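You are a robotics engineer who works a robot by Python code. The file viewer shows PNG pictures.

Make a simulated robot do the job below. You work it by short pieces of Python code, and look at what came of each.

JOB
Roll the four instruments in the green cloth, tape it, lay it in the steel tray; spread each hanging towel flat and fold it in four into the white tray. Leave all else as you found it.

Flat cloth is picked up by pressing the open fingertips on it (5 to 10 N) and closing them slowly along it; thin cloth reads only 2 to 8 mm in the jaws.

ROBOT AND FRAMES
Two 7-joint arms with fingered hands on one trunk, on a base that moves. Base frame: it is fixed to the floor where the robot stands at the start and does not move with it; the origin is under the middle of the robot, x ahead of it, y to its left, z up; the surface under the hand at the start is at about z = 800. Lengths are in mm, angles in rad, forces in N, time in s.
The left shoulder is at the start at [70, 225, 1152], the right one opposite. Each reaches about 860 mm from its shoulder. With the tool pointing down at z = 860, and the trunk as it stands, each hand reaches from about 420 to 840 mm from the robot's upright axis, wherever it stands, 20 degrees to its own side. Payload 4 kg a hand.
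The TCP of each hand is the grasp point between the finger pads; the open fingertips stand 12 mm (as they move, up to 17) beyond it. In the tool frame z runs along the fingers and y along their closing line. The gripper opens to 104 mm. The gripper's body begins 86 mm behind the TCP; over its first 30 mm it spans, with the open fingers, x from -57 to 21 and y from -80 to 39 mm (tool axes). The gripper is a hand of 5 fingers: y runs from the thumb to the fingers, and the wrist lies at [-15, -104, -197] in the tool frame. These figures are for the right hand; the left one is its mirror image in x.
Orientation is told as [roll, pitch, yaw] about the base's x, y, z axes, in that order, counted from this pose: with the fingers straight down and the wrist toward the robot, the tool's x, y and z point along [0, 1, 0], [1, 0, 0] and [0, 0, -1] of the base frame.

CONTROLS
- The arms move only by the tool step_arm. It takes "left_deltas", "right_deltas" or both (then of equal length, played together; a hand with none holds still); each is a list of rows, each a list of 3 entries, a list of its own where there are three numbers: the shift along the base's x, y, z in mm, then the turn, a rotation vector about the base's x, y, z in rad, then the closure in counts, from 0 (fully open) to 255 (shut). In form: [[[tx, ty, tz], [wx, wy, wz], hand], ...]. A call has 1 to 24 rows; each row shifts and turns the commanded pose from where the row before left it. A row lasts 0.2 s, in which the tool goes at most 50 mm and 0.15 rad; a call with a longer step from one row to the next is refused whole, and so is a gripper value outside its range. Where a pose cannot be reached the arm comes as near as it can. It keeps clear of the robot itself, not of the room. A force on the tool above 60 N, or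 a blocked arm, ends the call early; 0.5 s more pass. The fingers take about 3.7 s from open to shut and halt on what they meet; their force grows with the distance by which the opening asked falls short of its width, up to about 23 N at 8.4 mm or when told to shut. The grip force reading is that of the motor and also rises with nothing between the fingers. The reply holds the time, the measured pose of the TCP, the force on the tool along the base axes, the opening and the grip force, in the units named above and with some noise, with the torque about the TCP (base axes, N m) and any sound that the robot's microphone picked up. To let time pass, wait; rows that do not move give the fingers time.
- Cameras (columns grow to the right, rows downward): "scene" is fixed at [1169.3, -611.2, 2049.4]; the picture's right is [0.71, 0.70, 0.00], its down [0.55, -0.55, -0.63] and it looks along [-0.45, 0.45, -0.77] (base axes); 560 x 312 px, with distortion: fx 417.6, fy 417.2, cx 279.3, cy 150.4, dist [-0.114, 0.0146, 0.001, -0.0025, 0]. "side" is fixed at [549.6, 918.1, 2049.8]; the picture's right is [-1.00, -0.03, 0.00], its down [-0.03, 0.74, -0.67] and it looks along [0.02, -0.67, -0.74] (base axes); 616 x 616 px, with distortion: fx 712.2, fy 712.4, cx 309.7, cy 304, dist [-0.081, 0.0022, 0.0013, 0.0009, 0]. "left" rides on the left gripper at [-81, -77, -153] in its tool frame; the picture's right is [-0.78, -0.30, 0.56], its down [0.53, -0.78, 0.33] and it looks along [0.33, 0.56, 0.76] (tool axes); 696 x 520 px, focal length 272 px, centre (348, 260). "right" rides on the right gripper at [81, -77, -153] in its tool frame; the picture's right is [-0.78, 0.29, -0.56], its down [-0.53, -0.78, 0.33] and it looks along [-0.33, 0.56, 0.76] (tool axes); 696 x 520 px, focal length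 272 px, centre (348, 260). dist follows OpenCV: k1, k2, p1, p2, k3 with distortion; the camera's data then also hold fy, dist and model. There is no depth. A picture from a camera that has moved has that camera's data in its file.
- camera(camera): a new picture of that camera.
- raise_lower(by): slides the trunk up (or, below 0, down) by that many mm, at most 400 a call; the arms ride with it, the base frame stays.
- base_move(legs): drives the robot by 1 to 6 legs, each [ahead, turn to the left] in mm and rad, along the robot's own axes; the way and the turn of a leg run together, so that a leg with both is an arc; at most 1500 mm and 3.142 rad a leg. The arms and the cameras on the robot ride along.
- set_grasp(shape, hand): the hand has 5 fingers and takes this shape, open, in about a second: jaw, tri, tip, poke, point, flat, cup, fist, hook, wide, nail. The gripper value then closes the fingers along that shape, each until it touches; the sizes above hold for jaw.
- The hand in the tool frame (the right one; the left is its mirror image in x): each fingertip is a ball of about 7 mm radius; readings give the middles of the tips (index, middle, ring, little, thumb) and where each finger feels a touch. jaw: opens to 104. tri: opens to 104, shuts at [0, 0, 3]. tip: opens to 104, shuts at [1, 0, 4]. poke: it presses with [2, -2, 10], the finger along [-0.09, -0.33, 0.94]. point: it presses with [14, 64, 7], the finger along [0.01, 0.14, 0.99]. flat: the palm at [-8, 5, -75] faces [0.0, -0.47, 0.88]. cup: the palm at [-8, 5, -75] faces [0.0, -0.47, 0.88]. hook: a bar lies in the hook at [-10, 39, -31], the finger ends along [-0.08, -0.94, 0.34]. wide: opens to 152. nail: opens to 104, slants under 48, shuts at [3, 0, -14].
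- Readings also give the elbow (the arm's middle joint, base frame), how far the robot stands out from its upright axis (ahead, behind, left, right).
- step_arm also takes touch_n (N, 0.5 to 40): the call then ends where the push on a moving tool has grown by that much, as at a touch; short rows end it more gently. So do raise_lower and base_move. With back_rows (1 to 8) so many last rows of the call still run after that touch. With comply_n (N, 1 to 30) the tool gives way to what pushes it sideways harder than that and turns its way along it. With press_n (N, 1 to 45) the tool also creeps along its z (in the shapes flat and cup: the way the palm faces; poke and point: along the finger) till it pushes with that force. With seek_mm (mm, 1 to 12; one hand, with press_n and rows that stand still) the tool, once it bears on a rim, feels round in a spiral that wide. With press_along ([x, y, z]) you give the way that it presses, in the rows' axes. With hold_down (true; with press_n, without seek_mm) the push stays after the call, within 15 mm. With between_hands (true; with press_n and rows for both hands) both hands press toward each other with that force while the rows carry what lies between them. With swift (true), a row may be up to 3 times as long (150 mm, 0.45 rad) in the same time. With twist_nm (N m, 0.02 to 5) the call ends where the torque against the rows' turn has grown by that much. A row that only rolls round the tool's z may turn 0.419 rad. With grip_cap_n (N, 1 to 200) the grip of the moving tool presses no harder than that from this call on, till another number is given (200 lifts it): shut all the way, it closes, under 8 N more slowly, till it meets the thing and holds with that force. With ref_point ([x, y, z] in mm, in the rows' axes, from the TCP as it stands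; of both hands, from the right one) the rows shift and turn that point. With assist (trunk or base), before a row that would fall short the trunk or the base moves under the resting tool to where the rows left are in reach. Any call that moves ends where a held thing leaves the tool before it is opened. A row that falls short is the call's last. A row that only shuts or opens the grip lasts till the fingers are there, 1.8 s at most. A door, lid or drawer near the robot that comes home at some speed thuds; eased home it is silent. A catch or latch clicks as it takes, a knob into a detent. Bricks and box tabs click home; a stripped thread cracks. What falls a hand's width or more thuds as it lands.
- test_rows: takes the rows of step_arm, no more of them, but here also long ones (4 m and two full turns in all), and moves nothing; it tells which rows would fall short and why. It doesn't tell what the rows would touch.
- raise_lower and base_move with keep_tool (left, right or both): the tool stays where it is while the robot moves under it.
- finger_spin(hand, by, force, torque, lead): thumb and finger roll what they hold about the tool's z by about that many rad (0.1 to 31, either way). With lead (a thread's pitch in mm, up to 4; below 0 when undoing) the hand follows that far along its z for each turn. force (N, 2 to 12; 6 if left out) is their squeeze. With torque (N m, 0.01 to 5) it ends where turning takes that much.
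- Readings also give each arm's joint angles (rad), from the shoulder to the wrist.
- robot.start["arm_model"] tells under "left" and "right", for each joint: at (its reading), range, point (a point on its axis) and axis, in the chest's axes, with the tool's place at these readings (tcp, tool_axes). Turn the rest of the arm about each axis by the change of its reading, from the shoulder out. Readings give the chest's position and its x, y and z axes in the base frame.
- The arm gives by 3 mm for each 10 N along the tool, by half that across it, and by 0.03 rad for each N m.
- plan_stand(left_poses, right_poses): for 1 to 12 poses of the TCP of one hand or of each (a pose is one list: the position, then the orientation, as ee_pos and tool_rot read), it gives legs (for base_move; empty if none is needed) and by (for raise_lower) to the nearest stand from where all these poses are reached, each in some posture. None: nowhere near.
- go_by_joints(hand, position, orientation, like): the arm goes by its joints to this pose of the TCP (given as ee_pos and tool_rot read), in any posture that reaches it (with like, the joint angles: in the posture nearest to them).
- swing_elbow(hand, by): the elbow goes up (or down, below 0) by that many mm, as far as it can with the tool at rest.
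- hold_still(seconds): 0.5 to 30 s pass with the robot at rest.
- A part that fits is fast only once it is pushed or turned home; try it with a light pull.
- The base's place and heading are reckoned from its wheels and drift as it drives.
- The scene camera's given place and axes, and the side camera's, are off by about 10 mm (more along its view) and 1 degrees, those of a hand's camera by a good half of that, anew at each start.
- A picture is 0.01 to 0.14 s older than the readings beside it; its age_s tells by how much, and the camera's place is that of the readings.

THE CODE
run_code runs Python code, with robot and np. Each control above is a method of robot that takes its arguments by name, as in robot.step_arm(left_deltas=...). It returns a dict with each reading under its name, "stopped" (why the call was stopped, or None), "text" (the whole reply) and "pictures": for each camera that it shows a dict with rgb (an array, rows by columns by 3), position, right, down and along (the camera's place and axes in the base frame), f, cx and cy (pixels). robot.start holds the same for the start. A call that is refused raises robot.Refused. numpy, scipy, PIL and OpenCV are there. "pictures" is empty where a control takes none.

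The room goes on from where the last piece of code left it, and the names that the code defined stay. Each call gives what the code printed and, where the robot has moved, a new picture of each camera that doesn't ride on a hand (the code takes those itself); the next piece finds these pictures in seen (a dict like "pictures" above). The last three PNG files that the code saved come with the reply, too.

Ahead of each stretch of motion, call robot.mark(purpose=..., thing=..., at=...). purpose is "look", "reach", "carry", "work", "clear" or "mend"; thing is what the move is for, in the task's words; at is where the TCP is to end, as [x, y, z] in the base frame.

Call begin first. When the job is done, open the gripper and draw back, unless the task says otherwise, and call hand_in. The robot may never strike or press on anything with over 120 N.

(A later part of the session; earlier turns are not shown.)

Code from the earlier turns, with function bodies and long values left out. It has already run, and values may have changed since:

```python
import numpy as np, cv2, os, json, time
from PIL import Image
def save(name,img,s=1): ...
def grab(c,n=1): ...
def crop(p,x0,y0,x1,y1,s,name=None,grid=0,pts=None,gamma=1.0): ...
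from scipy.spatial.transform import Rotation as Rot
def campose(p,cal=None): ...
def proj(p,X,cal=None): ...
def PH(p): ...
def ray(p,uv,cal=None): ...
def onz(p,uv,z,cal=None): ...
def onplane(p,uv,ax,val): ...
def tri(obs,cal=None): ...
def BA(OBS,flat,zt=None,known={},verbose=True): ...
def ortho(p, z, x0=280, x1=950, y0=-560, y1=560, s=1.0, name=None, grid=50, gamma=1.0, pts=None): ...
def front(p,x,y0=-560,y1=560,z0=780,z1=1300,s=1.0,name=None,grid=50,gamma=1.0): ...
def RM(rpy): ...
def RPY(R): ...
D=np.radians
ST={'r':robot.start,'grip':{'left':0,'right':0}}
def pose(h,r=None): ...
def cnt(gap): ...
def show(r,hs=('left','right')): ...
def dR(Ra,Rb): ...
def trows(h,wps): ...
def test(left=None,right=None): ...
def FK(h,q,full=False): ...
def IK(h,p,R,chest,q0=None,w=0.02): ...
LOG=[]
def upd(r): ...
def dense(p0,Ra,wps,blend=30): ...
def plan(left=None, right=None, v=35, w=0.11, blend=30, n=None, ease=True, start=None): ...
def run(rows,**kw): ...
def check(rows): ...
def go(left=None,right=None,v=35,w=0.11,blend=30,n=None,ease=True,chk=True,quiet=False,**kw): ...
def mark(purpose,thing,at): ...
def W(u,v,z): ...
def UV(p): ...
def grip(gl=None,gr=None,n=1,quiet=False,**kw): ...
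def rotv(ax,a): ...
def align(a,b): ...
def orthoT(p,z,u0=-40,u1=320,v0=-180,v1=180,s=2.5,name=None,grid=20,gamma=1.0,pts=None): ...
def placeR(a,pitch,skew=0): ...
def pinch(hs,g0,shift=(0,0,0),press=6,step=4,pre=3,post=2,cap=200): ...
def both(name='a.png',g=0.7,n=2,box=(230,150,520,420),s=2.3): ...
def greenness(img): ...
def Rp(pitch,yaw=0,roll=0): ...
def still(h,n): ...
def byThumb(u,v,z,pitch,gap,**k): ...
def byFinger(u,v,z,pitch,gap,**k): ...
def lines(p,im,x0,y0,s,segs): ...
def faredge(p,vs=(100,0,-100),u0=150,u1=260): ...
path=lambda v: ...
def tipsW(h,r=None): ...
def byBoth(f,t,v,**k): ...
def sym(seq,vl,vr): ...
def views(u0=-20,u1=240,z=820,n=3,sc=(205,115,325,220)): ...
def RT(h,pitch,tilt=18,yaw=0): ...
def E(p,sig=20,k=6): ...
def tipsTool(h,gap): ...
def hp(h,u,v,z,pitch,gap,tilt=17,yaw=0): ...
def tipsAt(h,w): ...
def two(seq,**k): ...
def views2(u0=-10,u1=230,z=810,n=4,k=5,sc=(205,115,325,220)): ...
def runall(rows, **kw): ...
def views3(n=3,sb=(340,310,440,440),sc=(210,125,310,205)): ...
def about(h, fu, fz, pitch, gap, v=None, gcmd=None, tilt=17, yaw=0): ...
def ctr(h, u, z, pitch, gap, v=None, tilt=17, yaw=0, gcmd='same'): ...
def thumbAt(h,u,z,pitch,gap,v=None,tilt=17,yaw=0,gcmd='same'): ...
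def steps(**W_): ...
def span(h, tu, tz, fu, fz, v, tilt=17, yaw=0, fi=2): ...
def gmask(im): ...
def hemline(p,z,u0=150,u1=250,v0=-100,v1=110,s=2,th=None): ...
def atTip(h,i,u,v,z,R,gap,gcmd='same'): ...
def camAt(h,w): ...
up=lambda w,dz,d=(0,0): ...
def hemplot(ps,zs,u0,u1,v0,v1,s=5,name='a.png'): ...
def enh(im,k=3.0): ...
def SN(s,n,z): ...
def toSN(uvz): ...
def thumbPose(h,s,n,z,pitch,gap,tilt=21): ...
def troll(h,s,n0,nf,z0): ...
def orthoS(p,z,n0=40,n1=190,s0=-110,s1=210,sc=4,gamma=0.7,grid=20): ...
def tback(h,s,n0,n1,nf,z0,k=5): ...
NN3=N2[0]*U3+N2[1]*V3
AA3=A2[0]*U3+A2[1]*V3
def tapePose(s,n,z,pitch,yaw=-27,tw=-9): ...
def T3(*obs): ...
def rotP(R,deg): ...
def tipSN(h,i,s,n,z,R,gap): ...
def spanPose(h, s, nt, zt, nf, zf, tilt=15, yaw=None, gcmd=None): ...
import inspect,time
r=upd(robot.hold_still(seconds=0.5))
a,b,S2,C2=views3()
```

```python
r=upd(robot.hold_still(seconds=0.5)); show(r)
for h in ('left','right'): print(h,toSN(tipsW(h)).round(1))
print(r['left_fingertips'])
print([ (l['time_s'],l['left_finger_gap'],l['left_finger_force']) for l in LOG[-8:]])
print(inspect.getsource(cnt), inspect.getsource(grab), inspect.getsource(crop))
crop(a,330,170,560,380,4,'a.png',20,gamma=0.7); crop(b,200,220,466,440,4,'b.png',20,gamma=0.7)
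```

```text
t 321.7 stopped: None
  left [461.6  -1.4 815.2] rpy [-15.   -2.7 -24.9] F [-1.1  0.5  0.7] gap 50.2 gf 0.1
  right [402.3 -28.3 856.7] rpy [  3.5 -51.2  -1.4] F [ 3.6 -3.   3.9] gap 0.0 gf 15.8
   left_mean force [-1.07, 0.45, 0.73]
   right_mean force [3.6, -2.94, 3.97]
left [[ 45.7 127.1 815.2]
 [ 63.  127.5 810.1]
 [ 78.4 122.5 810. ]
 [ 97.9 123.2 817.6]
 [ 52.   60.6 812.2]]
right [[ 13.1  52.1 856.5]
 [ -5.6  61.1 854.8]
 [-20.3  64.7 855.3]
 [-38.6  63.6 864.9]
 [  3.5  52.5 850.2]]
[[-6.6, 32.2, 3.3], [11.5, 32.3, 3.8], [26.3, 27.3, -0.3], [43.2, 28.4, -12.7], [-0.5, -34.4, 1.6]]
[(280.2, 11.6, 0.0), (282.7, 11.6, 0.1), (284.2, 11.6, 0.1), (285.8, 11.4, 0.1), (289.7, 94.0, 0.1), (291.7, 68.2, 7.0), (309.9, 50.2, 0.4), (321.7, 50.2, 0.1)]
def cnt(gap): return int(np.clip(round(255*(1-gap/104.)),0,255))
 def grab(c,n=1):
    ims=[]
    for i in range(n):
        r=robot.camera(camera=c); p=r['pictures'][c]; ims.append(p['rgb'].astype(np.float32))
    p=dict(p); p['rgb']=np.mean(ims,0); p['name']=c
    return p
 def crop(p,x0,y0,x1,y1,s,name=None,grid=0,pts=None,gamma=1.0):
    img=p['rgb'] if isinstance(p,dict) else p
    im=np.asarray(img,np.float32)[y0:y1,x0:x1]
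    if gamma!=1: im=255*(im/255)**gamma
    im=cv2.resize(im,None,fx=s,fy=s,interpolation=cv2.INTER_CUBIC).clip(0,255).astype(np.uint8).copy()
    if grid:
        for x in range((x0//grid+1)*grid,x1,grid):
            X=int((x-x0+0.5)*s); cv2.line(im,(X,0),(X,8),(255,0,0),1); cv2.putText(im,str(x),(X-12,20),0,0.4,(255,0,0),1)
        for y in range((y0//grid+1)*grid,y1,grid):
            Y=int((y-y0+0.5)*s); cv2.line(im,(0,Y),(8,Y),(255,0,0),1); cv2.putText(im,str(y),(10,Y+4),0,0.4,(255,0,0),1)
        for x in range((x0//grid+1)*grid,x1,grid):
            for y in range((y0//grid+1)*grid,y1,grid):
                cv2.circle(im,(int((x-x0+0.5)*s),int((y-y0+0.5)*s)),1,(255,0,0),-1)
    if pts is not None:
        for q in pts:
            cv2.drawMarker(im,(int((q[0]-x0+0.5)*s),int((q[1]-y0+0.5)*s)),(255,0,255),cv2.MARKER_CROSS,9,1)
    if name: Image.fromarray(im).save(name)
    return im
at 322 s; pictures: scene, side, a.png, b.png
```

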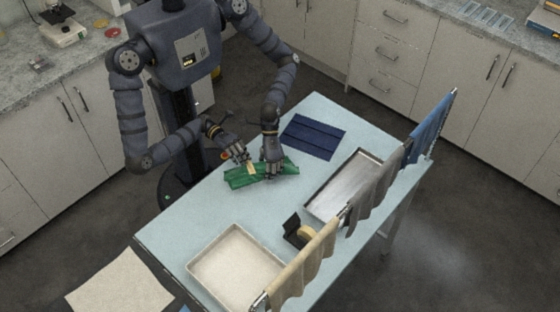

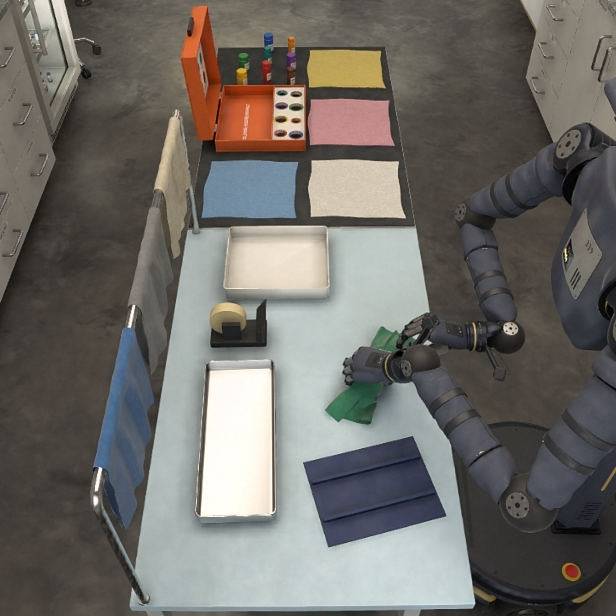

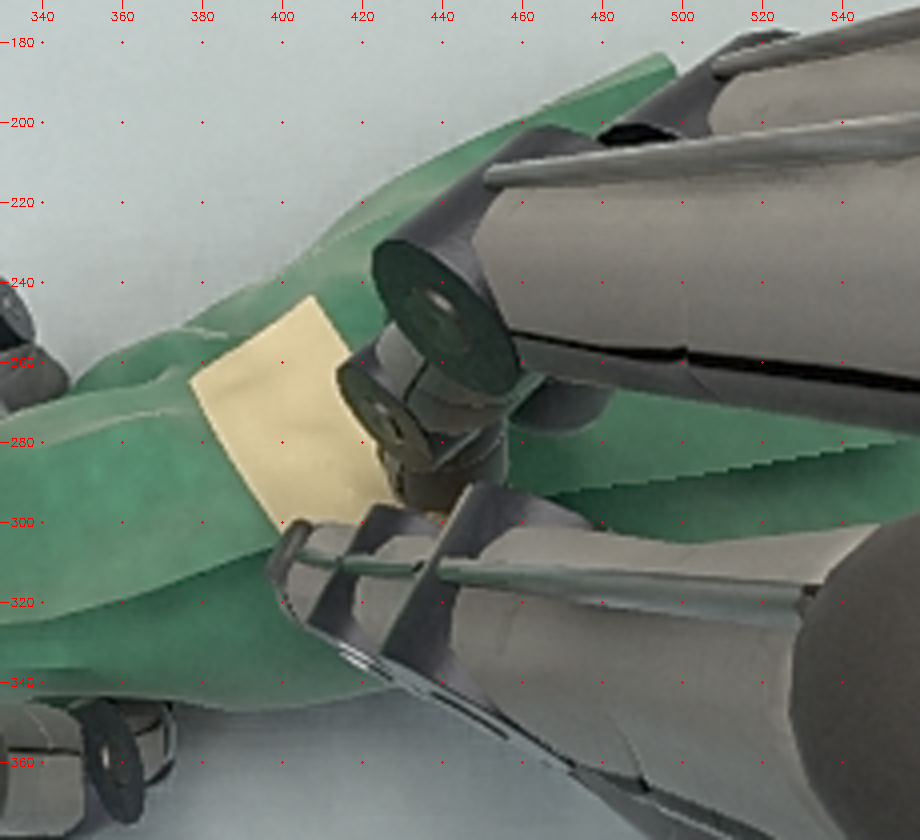

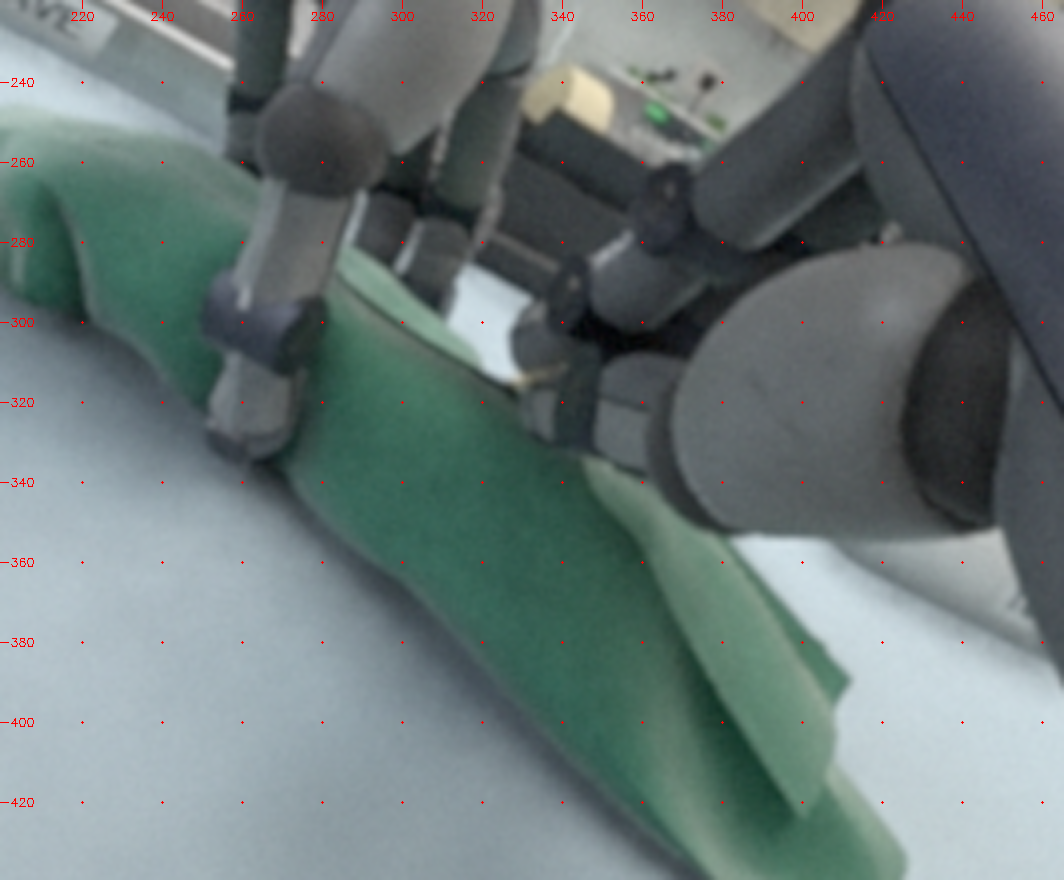

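```python
def SNp(p): return toSN(UV(p))[0].round(1)
for pa,pc in [((377,265),(255.6,173.0)),((407.5,243.5),(249.2,174.4))]:
    try:
        q=T3((a,pa),(C2,pc)); print(q)
    except Exception as e: print(e)
for pa in [(377,265),(407.5,243.5),(396,307),(330,325)]:
    print(pa,[SNp(onz(a,pa,z)) for z in (835,840,845)])
pl,Rl=pose('left'); pr,Rr=pose('right')
print(SNp(pl),SNp(pr),SNp(camAt('left',(pl,Rl))) if False else '')
```

```text
[457.5 -38.  825.5]
[449.  -60.6 830.5]
(377, 265) [array([ 17.6, 100.5, 835. ]), array([ 17.4,  97.3, 840. ]), array([ 17.1,  94.1, 845. ])]
(407.5, 243.5) [array([ -5.6, 105.4, 835. ]), array([ -5., 102., 840.]), array([ -4.4,  98.6, 845. ])]
(396, 307) [array([ 17.5,  69.6, 835. ]), array([ 17.3,  67.4, 840. ]), array([ 17.1,  65.3, 845. ])]
(330, 325) [array([ 57.8,  76.2, 835. ]), array([ 56.3,  73.8, 840. ]), array([ 54.7,  71.4, 845. ])]
[ 52.9  94.9 815.2] [  3.5  52.4 856.7]
at 322 s; pictures: none, as the robot has not moved
```

```python
wl=spanPose('left',52,63,812,114,810,tilt=15)
print(SNp(wl[0]),np.degrees(RPY(wl[1])),wl[2], toSN(tipsAt('left',wl)).round(1))
wr=(pr-10*NN3+np.array([0,0,-5.]),Rr)
rows=steps(left=[(pl+(wl[0]-pl)*f,Rot.from_rotvec(dR(Rl,wl[1])*f).as_matrix()@Rl,wl[2]) for f in (0.25,0.5,0.75,1,1,1)],
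           right=[(pr+(wr[0]-pr)*f,Rr) for f in (0.2,0.4,0.6,0.8,1,1)])
print(check(rows), rows['left'][0],rows['right'][0])
mark('work','green cloth',wl[0])
r=run(rows); show(r)
for h in ('left','right'): print(h,toSN(tipsW(h)).round(1))
a,b,S2,C2=views3(2)
```

```text
[ 52.8  88.9 815.7] [-15.   -1.8 -24.9] 35.91793573212324 [[ 45.9 113.9 814.1]
 [ 62.  114.  810. ]
 [ 79.2 115.  809.4]
 [ 96.9 116.3 817.1]
 [ 52.   63.  812. ]]
every row is in reach
left fingertips at the last pose, as now bent (base frame): [[482.0, -19.0, 814.0], [489.0, -4.0, 810.0], [492.0, 13.0, 809.0], [501.0, 29.0, 817.0], [425.0, 15.0, 812.0]]
right fingertips at the last pose, as now bent (base frame): [[397.0, -16.0, 851.0], [397.0, -36.0, 850.0], [394.0, -51.0, 850.0], [385.0, -68.0, 860.0], [393.0, -24.0, 845.0]] [[-1.3843338114131711, 0.6058065572803705, 0.12229355299723466], [0.001778442623983645, 0.003710278676950534, 0.0001051957830374231], 167] [[-1.814088028582944, 0.842071626734981, -1.0], [0.0, 0.0, 0.0], 255]
t 327.0 stopped: None
  left [456.    1.1 816.2] rpy [-15.   -1.7 -25. ] F [-0.5  1.3  2.6] gap 30.8 gf 1.6
  right [392.7 -24.1 851.6] rpy [  3.4 -51.3  -1.4] F [ 4.  -2.3  2.4] gap 0.0 gf 16.2
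   left_touch [None, None, [30.3, 18.1, 8.4], None, None]
   left joints allow a turn about the tool's z of [3.491, -1.396]
   right joints allow a turn about the tool's z of [2.094, -3.316]
left [[ 46.2 111.8 815.2]
 [ 63.  111.  810.5]
 [ 78.9 109.1 809.2]
 [ 96.4 108.8 817.5]
 [ 52.   65.6 812.5]]
right [[ 12.9  41.6 851.4]
 [ -5.9  50.6 849.7]
 [-20.6  54.2 850.2]
 [-38.9  53.  859.8]
 [  3.3  42.1 845.1]]
at 327 s; pictures: scene, side, a.png, b.png
```

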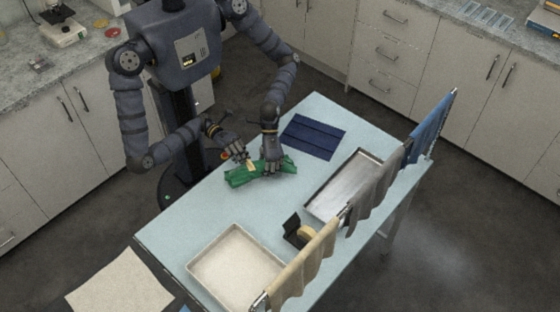

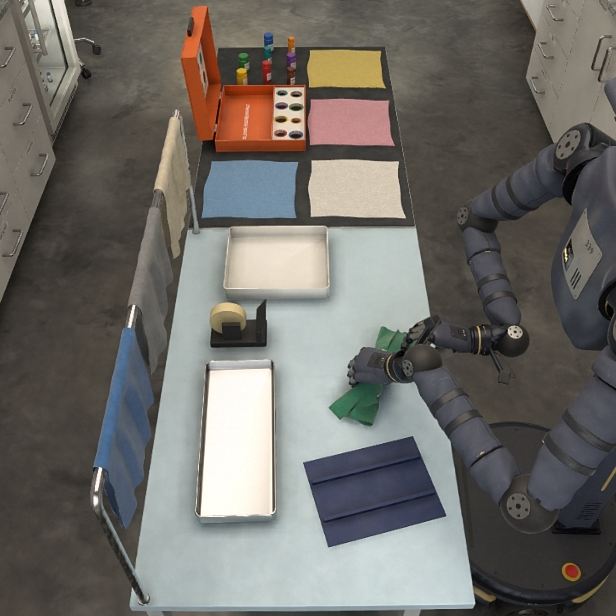

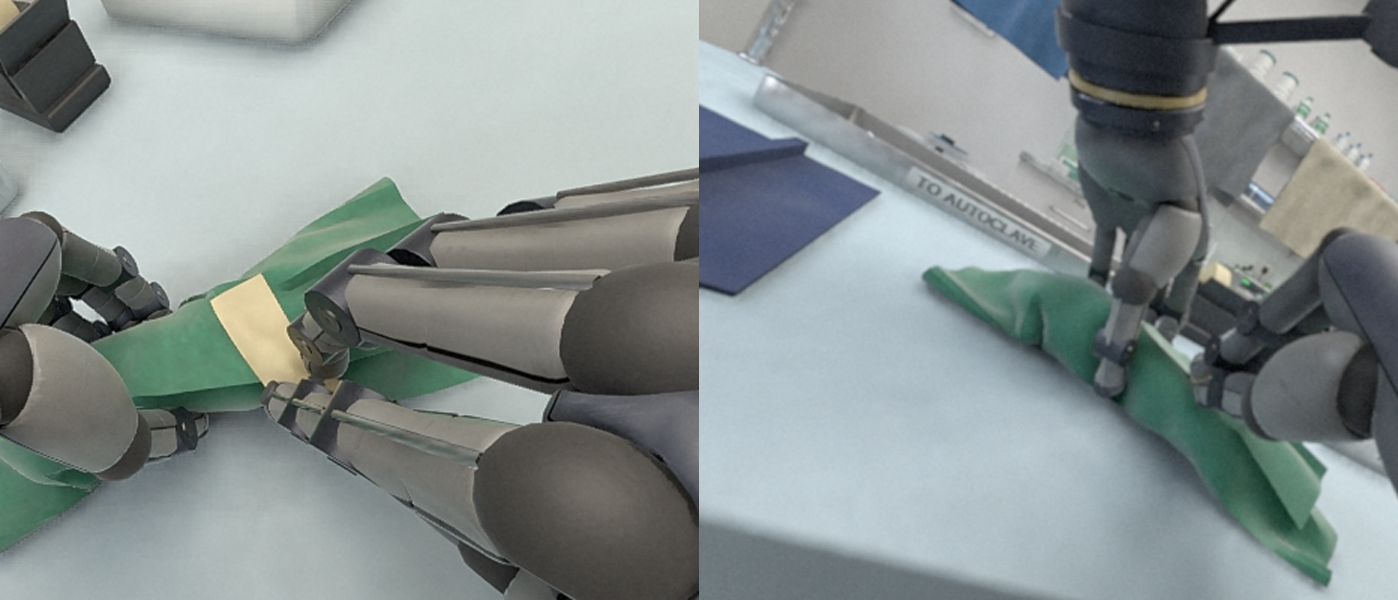

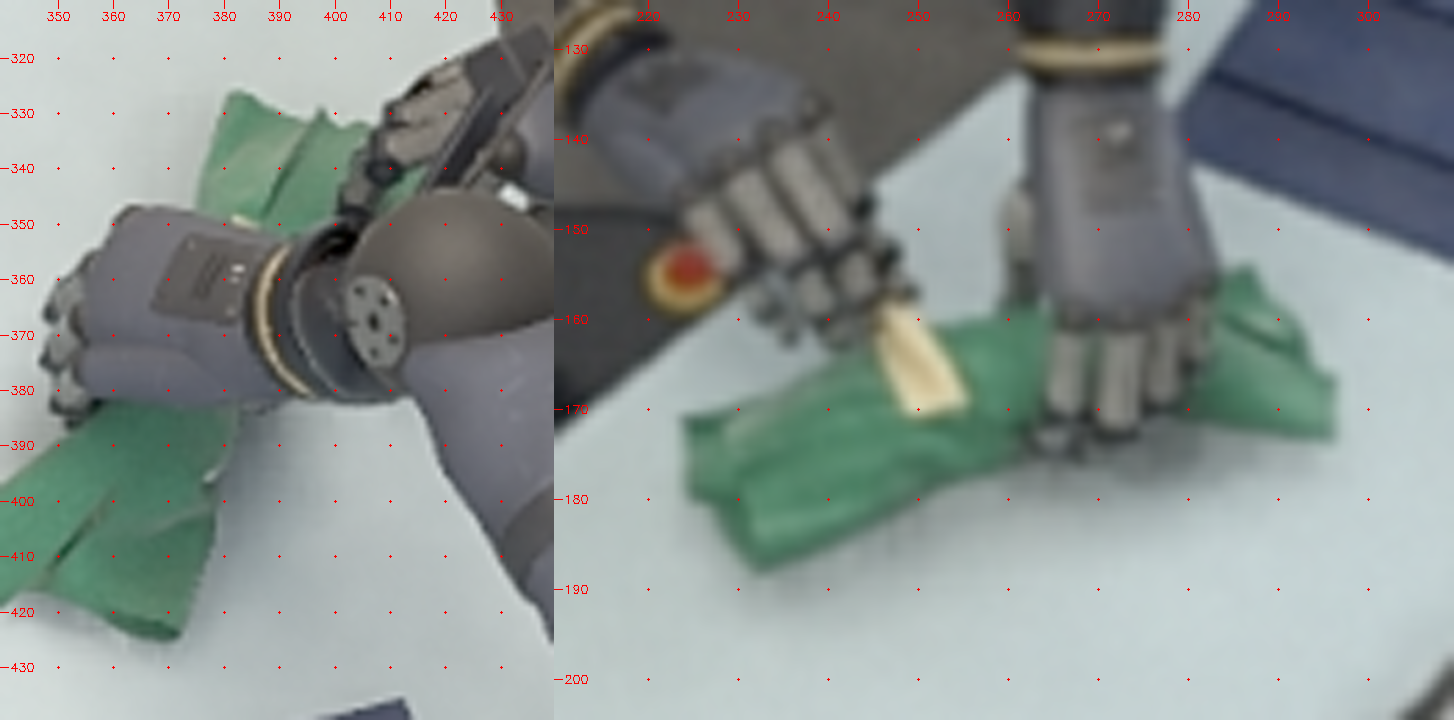

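```python
S2=grab('side',8); a=grab('left',4); b=grab('right',6)
crop(S2,335,370,405,435,12,'a.png',10,gamma=0.8)
crop(b,120,210,440,470,3.5,'b.png',20,gamma=0.7)
crop(a,200,160,600,440,3,'c.png',20,gamma=0.7)
print([SNp(onz(S2,(377.3,394.8),z)) for z in (802,812,822)])
```

```text
[array([ 86.1,  68. , 802. ]), array([ 92.8,  65.8, 812. ]), array([ 99.4,  63.6, 822. ])]
at 327 s; pictures: a.png, b.png, c.png
```

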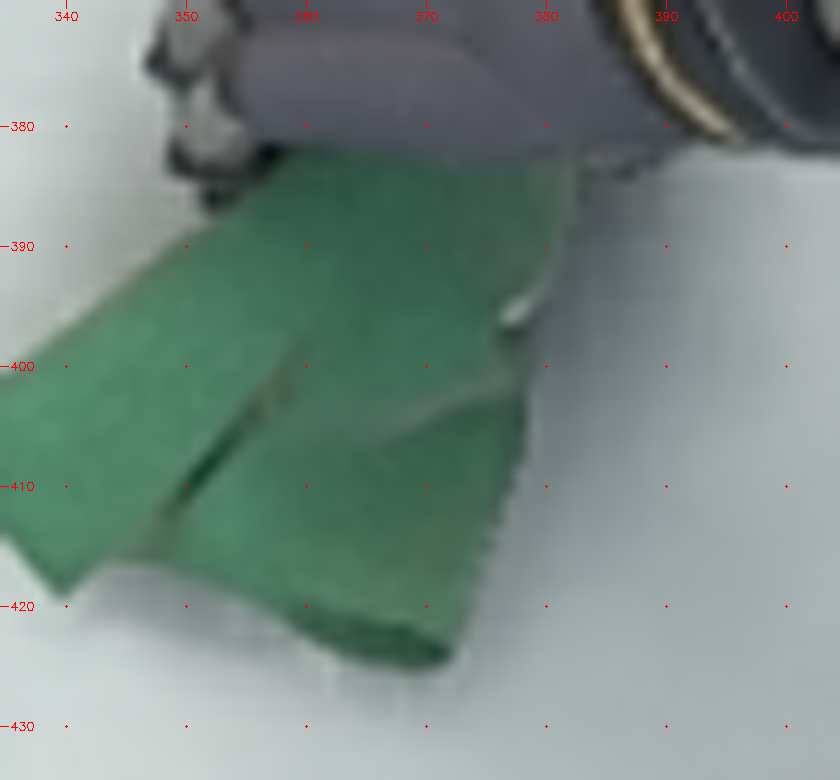

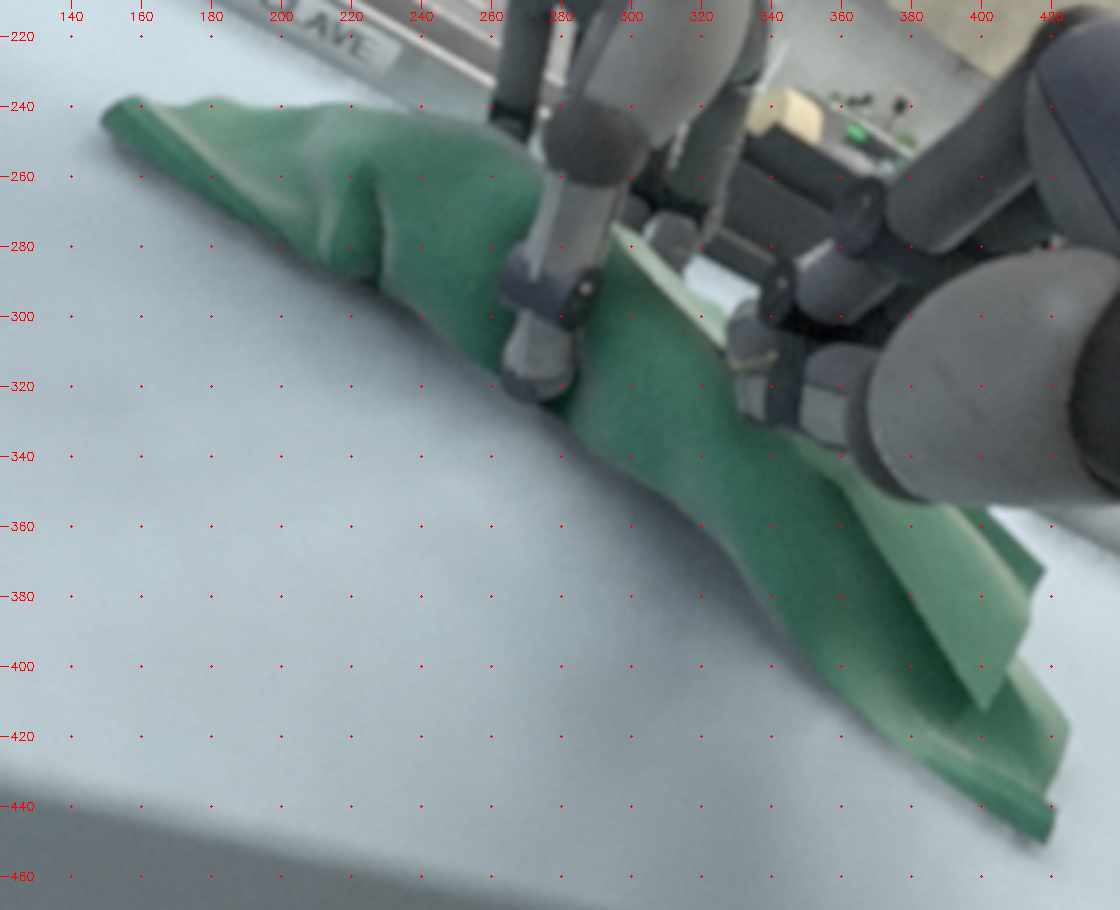

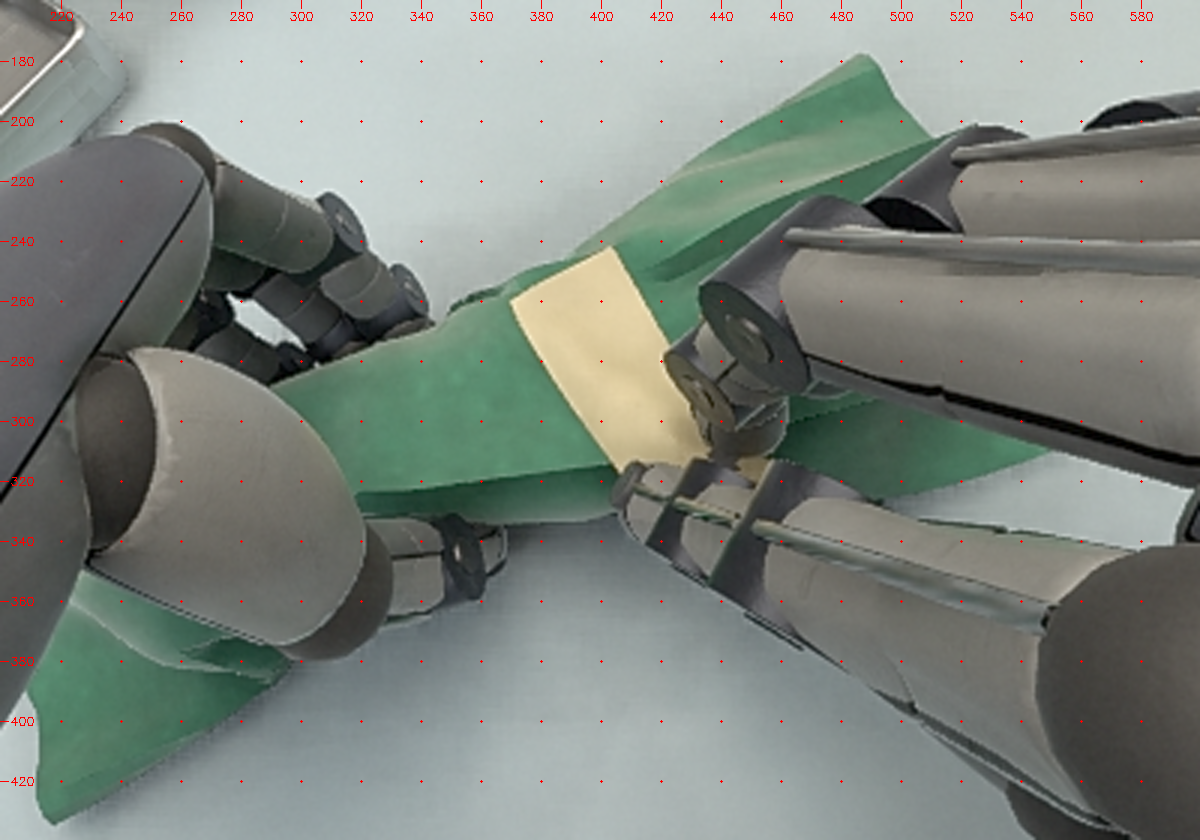

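```python
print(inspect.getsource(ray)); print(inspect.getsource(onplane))
def lineTri(pa,uv,pb,uv1,uv2):
    o,d=ray(pa,uv); ob,d1=ray(pb,uv1); _,d2=ray(pb,uv2); nn=np.cross(d1,d2)
    t=((ob-o)@nn)/(d@nn); return o+t*d
for uv in [(403,315),(360,319.5),(322,324)]:
    print('hem',uv,SNp(lineTri(a,uv,b,(294,275),(328,311))))
for uv in [(470,297),(490,292)]:
    print('hemR',uv,SNp(lineTri(a,uv,b,(362,347),(401,412))))
for uv in [(283,333),(300,347),(320,358),(340,385),(360,410),(380,430),(420,450),(228,292),(150,247)]:
    print('foot',uv,[SNp(onz(b,uv,z)) for z in (802,807)])
for uv in [(370,260),(403,242),(390,333)]:
    print(uv,[SNp(onz(a,uv,z)) for z in (810,820,830,835,840)])
C2=grab('scene',8)
print(SNp(T3((a,(370,260)),(C2,(255.6,169.3)))),SNp(T3((a,(403,242)),(C2,(249.3,170.7)))))
```

```text
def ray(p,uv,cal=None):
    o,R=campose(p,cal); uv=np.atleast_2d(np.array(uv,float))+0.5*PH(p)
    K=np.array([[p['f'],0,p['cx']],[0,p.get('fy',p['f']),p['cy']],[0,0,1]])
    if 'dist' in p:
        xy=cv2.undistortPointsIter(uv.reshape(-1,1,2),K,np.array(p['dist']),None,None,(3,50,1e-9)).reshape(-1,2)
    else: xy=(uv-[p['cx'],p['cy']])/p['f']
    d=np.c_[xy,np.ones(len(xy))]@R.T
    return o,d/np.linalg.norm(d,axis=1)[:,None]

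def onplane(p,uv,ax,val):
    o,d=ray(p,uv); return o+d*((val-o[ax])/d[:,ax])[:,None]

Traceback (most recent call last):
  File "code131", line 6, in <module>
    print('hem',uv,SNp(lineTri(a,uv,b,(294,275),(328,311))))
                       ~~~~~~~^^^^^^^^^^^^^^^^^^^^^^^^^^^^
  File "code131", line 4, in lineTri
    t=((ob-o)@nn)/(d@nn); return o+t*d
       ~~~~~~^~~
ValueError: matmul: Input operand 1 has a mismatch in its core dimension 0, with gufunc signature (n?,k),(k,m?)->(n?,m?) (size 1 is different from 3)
at 327 s; pictures: none, as the robot has not moved
```

```python
def lineTri(pa,uv,pb,uv1,uv2):
    o,d=ray(pa,uv); ob,d1=ray(pb,uv1); _,d2=ray(pb,uv2); nn=np.cross(d1[0],d2[0]); d=d[0]
    t=((ob-o)@nn)/(d@nn); return o+t*d
for uv in [(403,315),(360,319.5),(322,324)]:
    print('hem',uv,SNp(lineTri(a,uv,b,(294,275),(328,311))))
for uv in [(470,297),(490,292)]:
    print('hemR',uv,SNp(lineTri(a,uv,b,(362,347),(401,412))))
for uv in [(283,333),(300,347),(320,358),(340,385),(360,410),(380,430),(420,450),(228,292),(150,247)]:
    print('foot',uv,[SNp(onz(b,uv,z)) for z in (802,807)])
for uv in [(370,260),(403,242),(390,333)]:
    print(uv,[SNp(onz(a,uv,z)) for z in (810,820,830,835,840)])
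C2=grab('scene',8)
print(SNp(T3((a,(370,260)),(C2,(255.6,169.3)))),SNp(T3((a,(403,242)),(C2,(249.3,170.7)))))
```

```text
hem (403, 315) [ 15.3  54.2 845.4]
hem (360, 319.5) [ 36.9  60.5 848.2]
hem (322, 324) [ 57.1  65.9 851. ]
hemR (470, 297) [-19.5  50.9 839.3]
hemR (490, 292) [-30.5  50.7 834.2]
foot (283, 333) [array([ 38.2,  75.5, 802. ]), array([ 36.2,  63.7, 807. ])]
foot (300, 347) [array([ 19.3,  72.9, 802. ]), array([ 18.2,  61.2, 807. ])]
foot (320, 358) [array([  0.4,  78.7, 802. ]), array([  0.4,  66.8, 807. ])]
foot (340, 385) [array([-23.8,  59.8, 802. ]), array([-22.6,  48.8, 807. ])]
foot (360, 410) [array([-43.6,  46.5, 802. ]), array([-41.4,  36.2, 807. ])]
foot (380, 430) [array([-60.6,  40.5, 802. ]), array([-57.5,  30.5, 807. ])]
foot (420, 450) [array([-94.2,  51.8, 802. ]), array([-89.3,  41.2, 807. ])]
foot (228, 292) [array([100. ,  77.1, 802. ]), array([ 94.7,  65.2, 807. ])]
foot (150, 247) [array([170.9,  57.5, 802. ]), array([161.9,  46.7, 807. ])]
(370, 260) [array([ 21.5, 116.9, 810. ]), array([ 20.9, 110.4, 820. ]), array([ 20.3, 103.8, 830. ]), array([ 20. , 100.6, 835. ]), array([ 19.8,  97.3, 840. ])]
(403, 242) [array([ -6.6, 118.8, 810. ]), array([ -5.5, 112.1, 820. ]), array([ -4.5, 105.5, 830. ]), array([ -4. , 102.1, 835. ]), array([ -3.4,  98.8, 840. ])]
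(390, 333) [array([ 28.7,  59.9, 810. ]), array([ 27.7,  56.6, 820. ]), array([ 26.7,  53.4, 830. ]), array([ 26.2,  51.7, 835. ]), array([ 25.7,  50.1, 840. ])]
[ 19.9  99.1 837.3] [ -3.4  99.  839.8]
at 327 s; pictures: none, as the robot has not moved
```

```python
pl,Rl=pose('left'); pr,Rr=pose('right')
piv=SN(63,111,810.5)
def lrot(deg,dz=0):
    Q=rotv(AA3,D(deg)); return (piv+Q@(pl-piv)+np.array([0,0,dz]),Q@Rl)
def cs(n,z,deg):
    return SNp(piv+rotv(AA3,D(deg))@(SN(5,n,z)-piv))
for q in [(54,845),(75,845),(65,840),(57,820),(68,805)]: print(q,cs(*q,26))
print(toSN(tipsAt('left',lrot(26)+(31,))).round(1))
tr=np.array(ST['r']['right_fingertips'])
for (p_,t_,y_) in [(-51,0,-4.5),(-48,3,-12),(-45,5,-18),(-35,8,-20)]:
    R=RT('right',p_,t_,y_); print((p_,t_,y_),np.degrees(RPY(R)).round(1),(toSN(UV(SN(0,0,0)+tr@R.T))).round(0).tolist())
print(toSN(camAt('left',lrot(26))), toSN(camAt('right',(SN(4,60,850),RT('right',-45,5,-18)))), toSN(camAt('right',(SN(4,60,835),RT('right',-35,8,-20)))))
```

```text
(54, 845) [  5.   74.9 866.5]
(75, 845) [  5.   93.8 857.3]
(65, 840) [  5.   82.6 857.2]
(57, 820) [  5.   66.6 842.7]
(68, 805) [  5.   69.9 824.4]
[[ 46.  113.1 814. ]
 [ 62.  111.4 810.3]
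 [ 79.3 112.1 809.2]
 [ 96.9 116.6 815.6]
 [ 52.1  70.9 832.4]]
(-51, 0, -4.5) [  0.  -51.   -1.4] [[10.0, 0.0, -1.0], [-10.0, 8.0, -1.0], [-24.0, 11.0, -0.0], [-42.0, 9.0, 10.0], [-0.0, 0.0, -6.0]]
(-48, 3, -12) [  3.  -48.   -8.9] [[9.0, 1.0, -0.0], [-10.0, 7.0, -2.0], [-25.0, 9.0, -1.0], [-43.0, 6.0, 9.0], [-0.0, -0.0, -6.0]]
(-45, 5, -18) [  5.  -45.  -14.9] [[9.0, 2.0, -0.0], [-11.0, 6.0, -3.0], [-26.0, 7.0, -2.0], [-44.0, 3.0, 8.0], [-0.0, -1.0, -6.0]]
(-35, 8, -20) [  8.  -35.  -16.9] [[9.0, 2.0, -1.0], [-11.0, 6.0, -4.0], [-26.0, 6.0, -4.0], [-44.0, 4.0, 7.0], [0.0, -2.0, -6.0]]
[[  14.3   92.7 1010.9]] [[  41.3 -116.4  908.3]] [[  40.6 -103.1  924.2]]
at 327 s; pictures: none, as the robot has not moved
```

```python
Rr2=RT('right',-46,5,-15)
wr=(SN(4.5,60,846),Rr2)
fs=[0.12,0.3,0.5,0.7,0.88,1,1]
def mixw(w0,w1,f): return (w0[0]+(w1[0]-w0[0])*f,Rot.from_rotvec(dR(w0[1],w1[1])*f).as_matrix()@w0[1])
rows=steps(left=[lrot(26*f,0.5*f) for f in fs],right=[mixw((pr,Rr),wr,f) for f in fs])
t=check(rows); print(t)
assert 'every row' in t
mark('work','tape',wr[0])
r=run(rows); show(r)
for h in ('left','right'): print(h,toSN(tipsW(h)).round(1))
a,b,S2,C2=views3(3)
```

```text
every row is in reach
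left fingertips at the last pose, as now bent (base frame): [[475.0, -15.0, 814.0], [480.0, 0.0, 811.0], [483.0, 17.0, 811.0], [495.0, 31.0, 818.0], [439.0, 8.0, 832.0]]
right fingertips at the last pose, as now bent (base frame): [[415.0, -24.0, 845.0], [412.0, -44.0, 844.0], [406.0, -58.0, 843.0], [395.0, -73.0, 854.0], [409.0, -31.0, 839.0]]
t 329.2 stopped: None
  left [459.8  -1.3 825.2] rpy [-15.2  24.5 -25.1] F [-1.1  1.7  1.1] gap 30.4 gf 0.9
  right [409.3 -30.7 845.7] rpy [  4.6 -45.9 -11.4] F [ 1.5 -3.5  3. ] gap 0.0 gf 15.5
   left joints allow a turn about the tool's z of [1.92, -2.094]
   right joints allow a turn about the tool's z of [1.571, -3.491]
left [[ 45.6 112.6 814.9]
 [ 62.4 110.6 810.3]
 [ 78.1 106.1 812. ]
 [ 95.6 110.  818.2]
 [ 51.8  72.  832.2]]
right [[ 13.8  60.9 845.3]
 [ -6.1  66.7 843.3]
 [-21.3  68.  843.8]
 [-39.   64.8 853.9]
 [  4.2  59.3 839.2]]
at 329 s; pictures: scene, side, a.png, b.png
```

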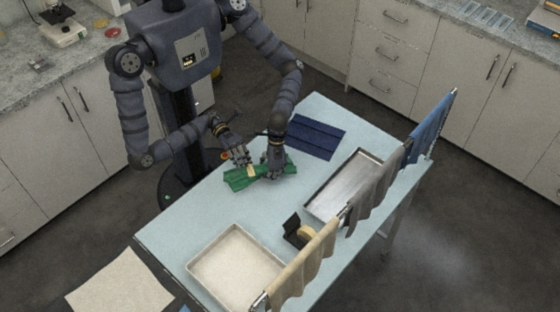

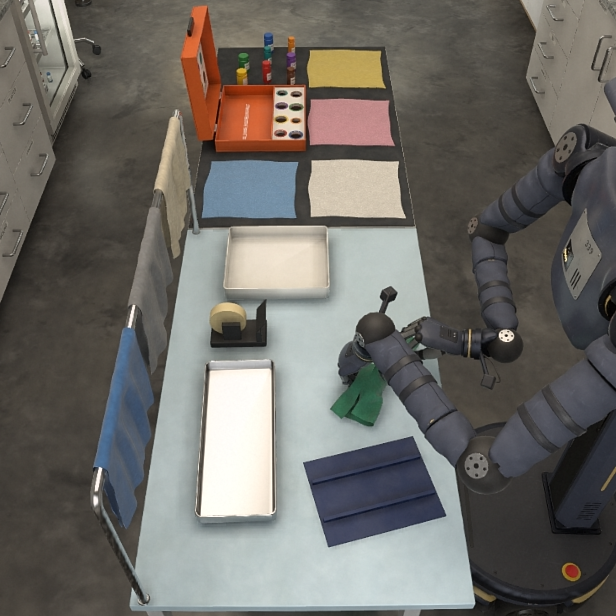

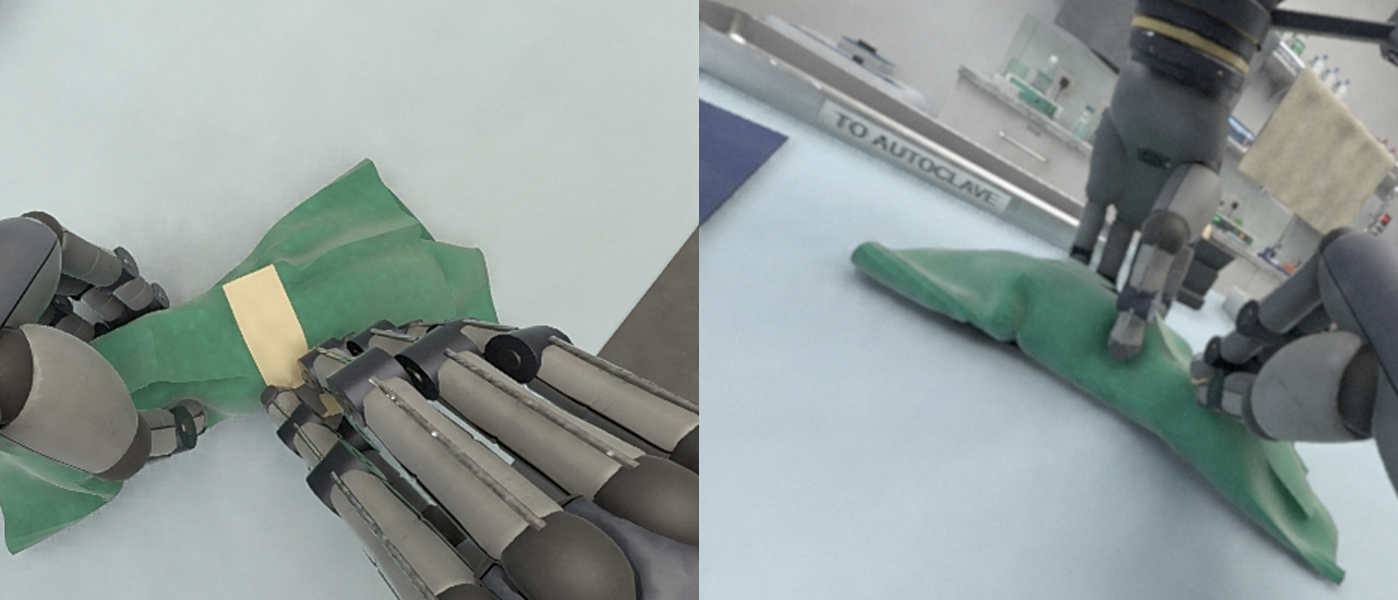

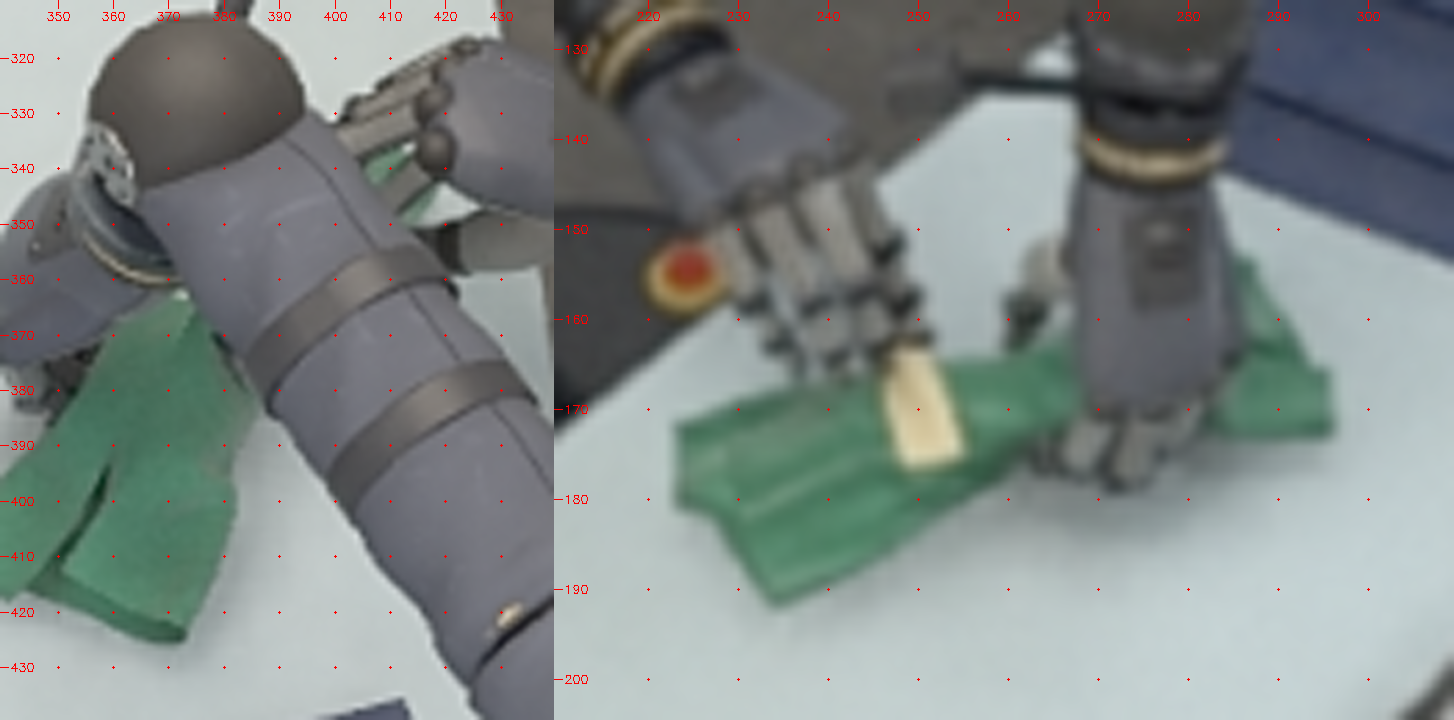

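```python
crop(a,300,190,560,400,4.5,'a.png',20,gamma=0.7); crop(b,200,230,440,460,4.5,'b.png',20,gamma=0.7)
for uv in [(379,249.5),(412,236.5)]:
    print(uv,[SNp(onz(a,uv,z)) for z in (825,830,835,840)])
print(SNp(T3((a,(379,249.5)),(C2,(255.1,175.5)))),SNp(T3((a,(412,236.5)),(C2,(248.6,176.7)))))
```

```text
(379, 249.5) [array([ 11.4, 118.3, 825. ]), array([ 11.4, 117.5, 830. ]), array([ 11.4, 116.8, 835. ]), array([ 11.4, 116.1, 840. ])]
(412, 236.5) [array([-12.5, 116.5, 825. ]), array([-11.9, 115.8, 830. ]), array([-11.2, 115.1, 835. ]), array([-10.6, 114.5, 840. ])]
[ 11.5 117.9 827.4] [-12.  116.  828.8]
at 329 s; pictures: a.png, b.png
```

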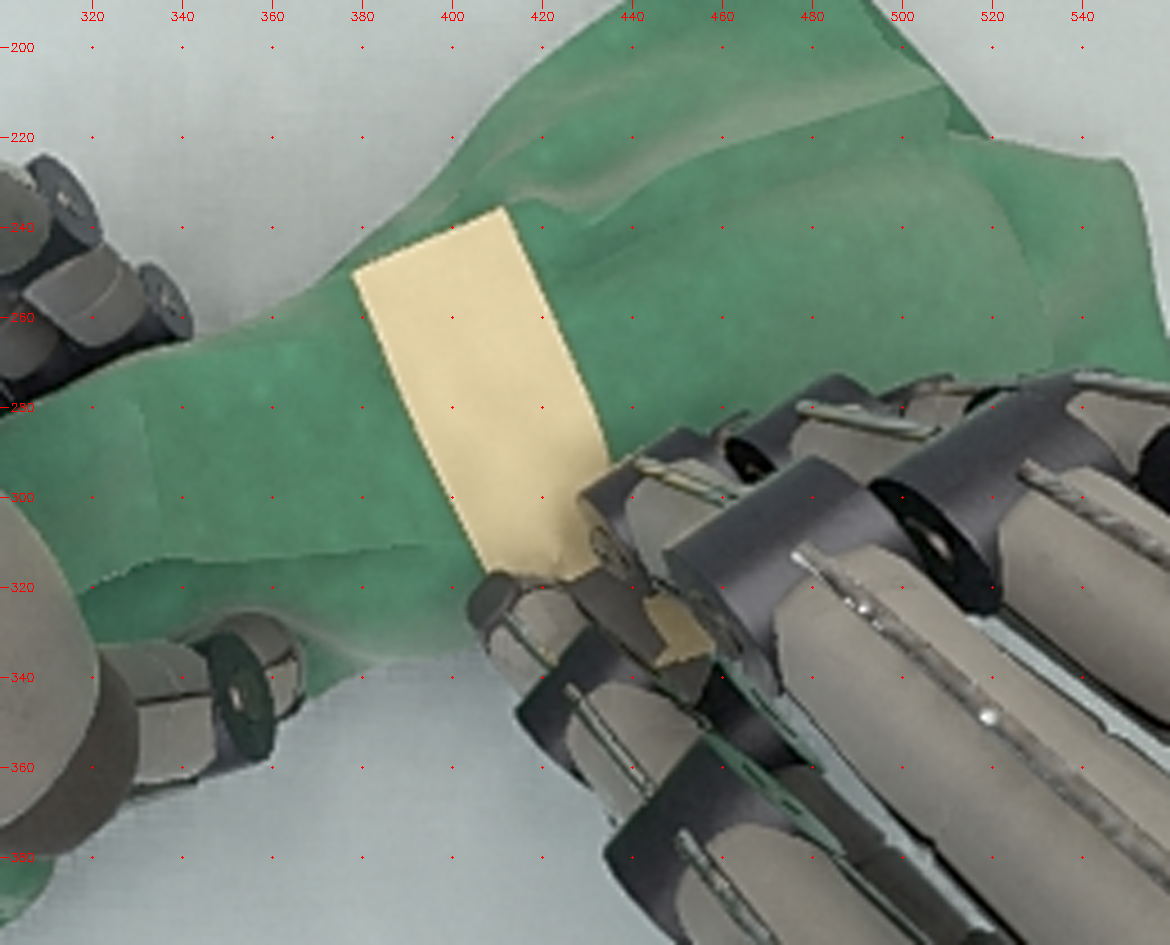

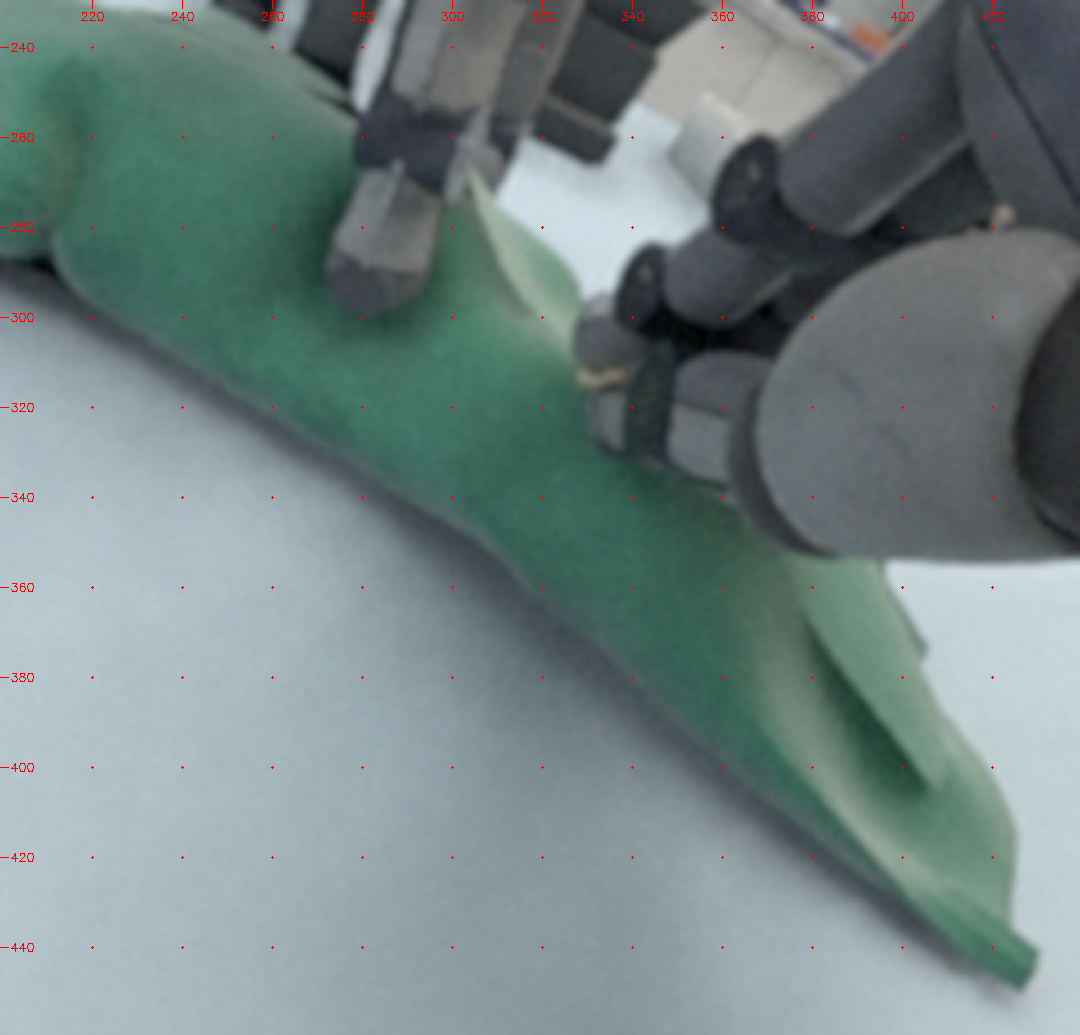

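```python
tr=np.array(ST['r']['right_fingertips'])
def idxPose(s,n,z,pitch,gap,tilt=6,yaw=-18,gcmd=None):
    R=RT('right',pitch,tilt,yaw)
    t=tr[0] if gap<=0 else tr[0]+(tipsTool('right',18)[0]-tr[0])*min(gap/18,1)
    return (SN(s,n,z)-R@t,R,gcmd)
wps=[idxPose(13,57,842,-44,0),idxPose(12.5,54,837,-41,0),idxPose(12,54,832,-38,0),idxPose(12,56,830,-36,0),idxPose(12,56,830,-36,0),
     idxPose(12,56.5,829.5,-34,0,gcmd=18),idxPose(12,56.5,829.5,-32,4,gcmd=18),idxPose(12,56,829,-30,9,gcmd=18),idxPose(11.5,55.5,828,-27,14,gcmd=18),idxPose(11,55,826,-24,18,gcmd=18),
     idxPose(10.5,54,823,-19,18,gcmd=18),idxPose(10,55,820,-15,18,gcmd=18),idxPose(10,57,819,-14,18,gcmd=18)]
rows=steps(right=wps)
t=check(rows); print(t)
print(toSN(tipsAt('right',wps[-1][:2]+(18,))).round(1))
assert 'every row' in t
mark('work','tape',wps[-1][0])
r=runall(rows); show(r)
for h in ('left','right'): print(h,toSN(tipsW(h)).round(1))
a,b,S2,C2=views3(3)
```

```text
every row is in reach
right fingertips at the last pose, as now bent (base frame): [[397.0, -19.0, 816.0], [392.0, -39.0, 814.0], [386.0, -53.0, 815.0], [380.0, -69.0, 827.0], [388.0, -25.0, 813.0]]
[[ 10.   57.  819. ]
 [ -6.2  60.2 817.5]
 [-23.   63.7 819.7]
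 [-39.2  65.5 830.1]
 [ -1.6  26.4 811.4]]
t 332.2 stopped: None
  left [459.7  -1.2 825.2] rpy [-15.2  24.4 -25. ] F [-0.7  2.   2. ] gap 30.4 gf 0.3
  right [391.7 -26.5 818.6] rpy [  5.8 -14.1 -14.9] F [ 0.7 -1.3  0.8] gap 18.8 gf 0.1
   right joints allow a turn about the tool's z of [0.873, -2.094]
left [[ 45.7 112.5 814.9]
 [ 62.4 110.5 810.3]
 [ 78.2 105.9 812. ]
 [ 95.7 109.8 818.3]
 [ 51.8  71.9 832.2]]
right [[  9.8  56.6 819. ]
 [ -6.2  60.5 817.8]
 [-23.8  64.1 820.2]
 [-40.9  65.8 830.3]
 [ -1.5  26.1 811.8]]
at 333 s; pictures: scene, side, a.png, b.png
```

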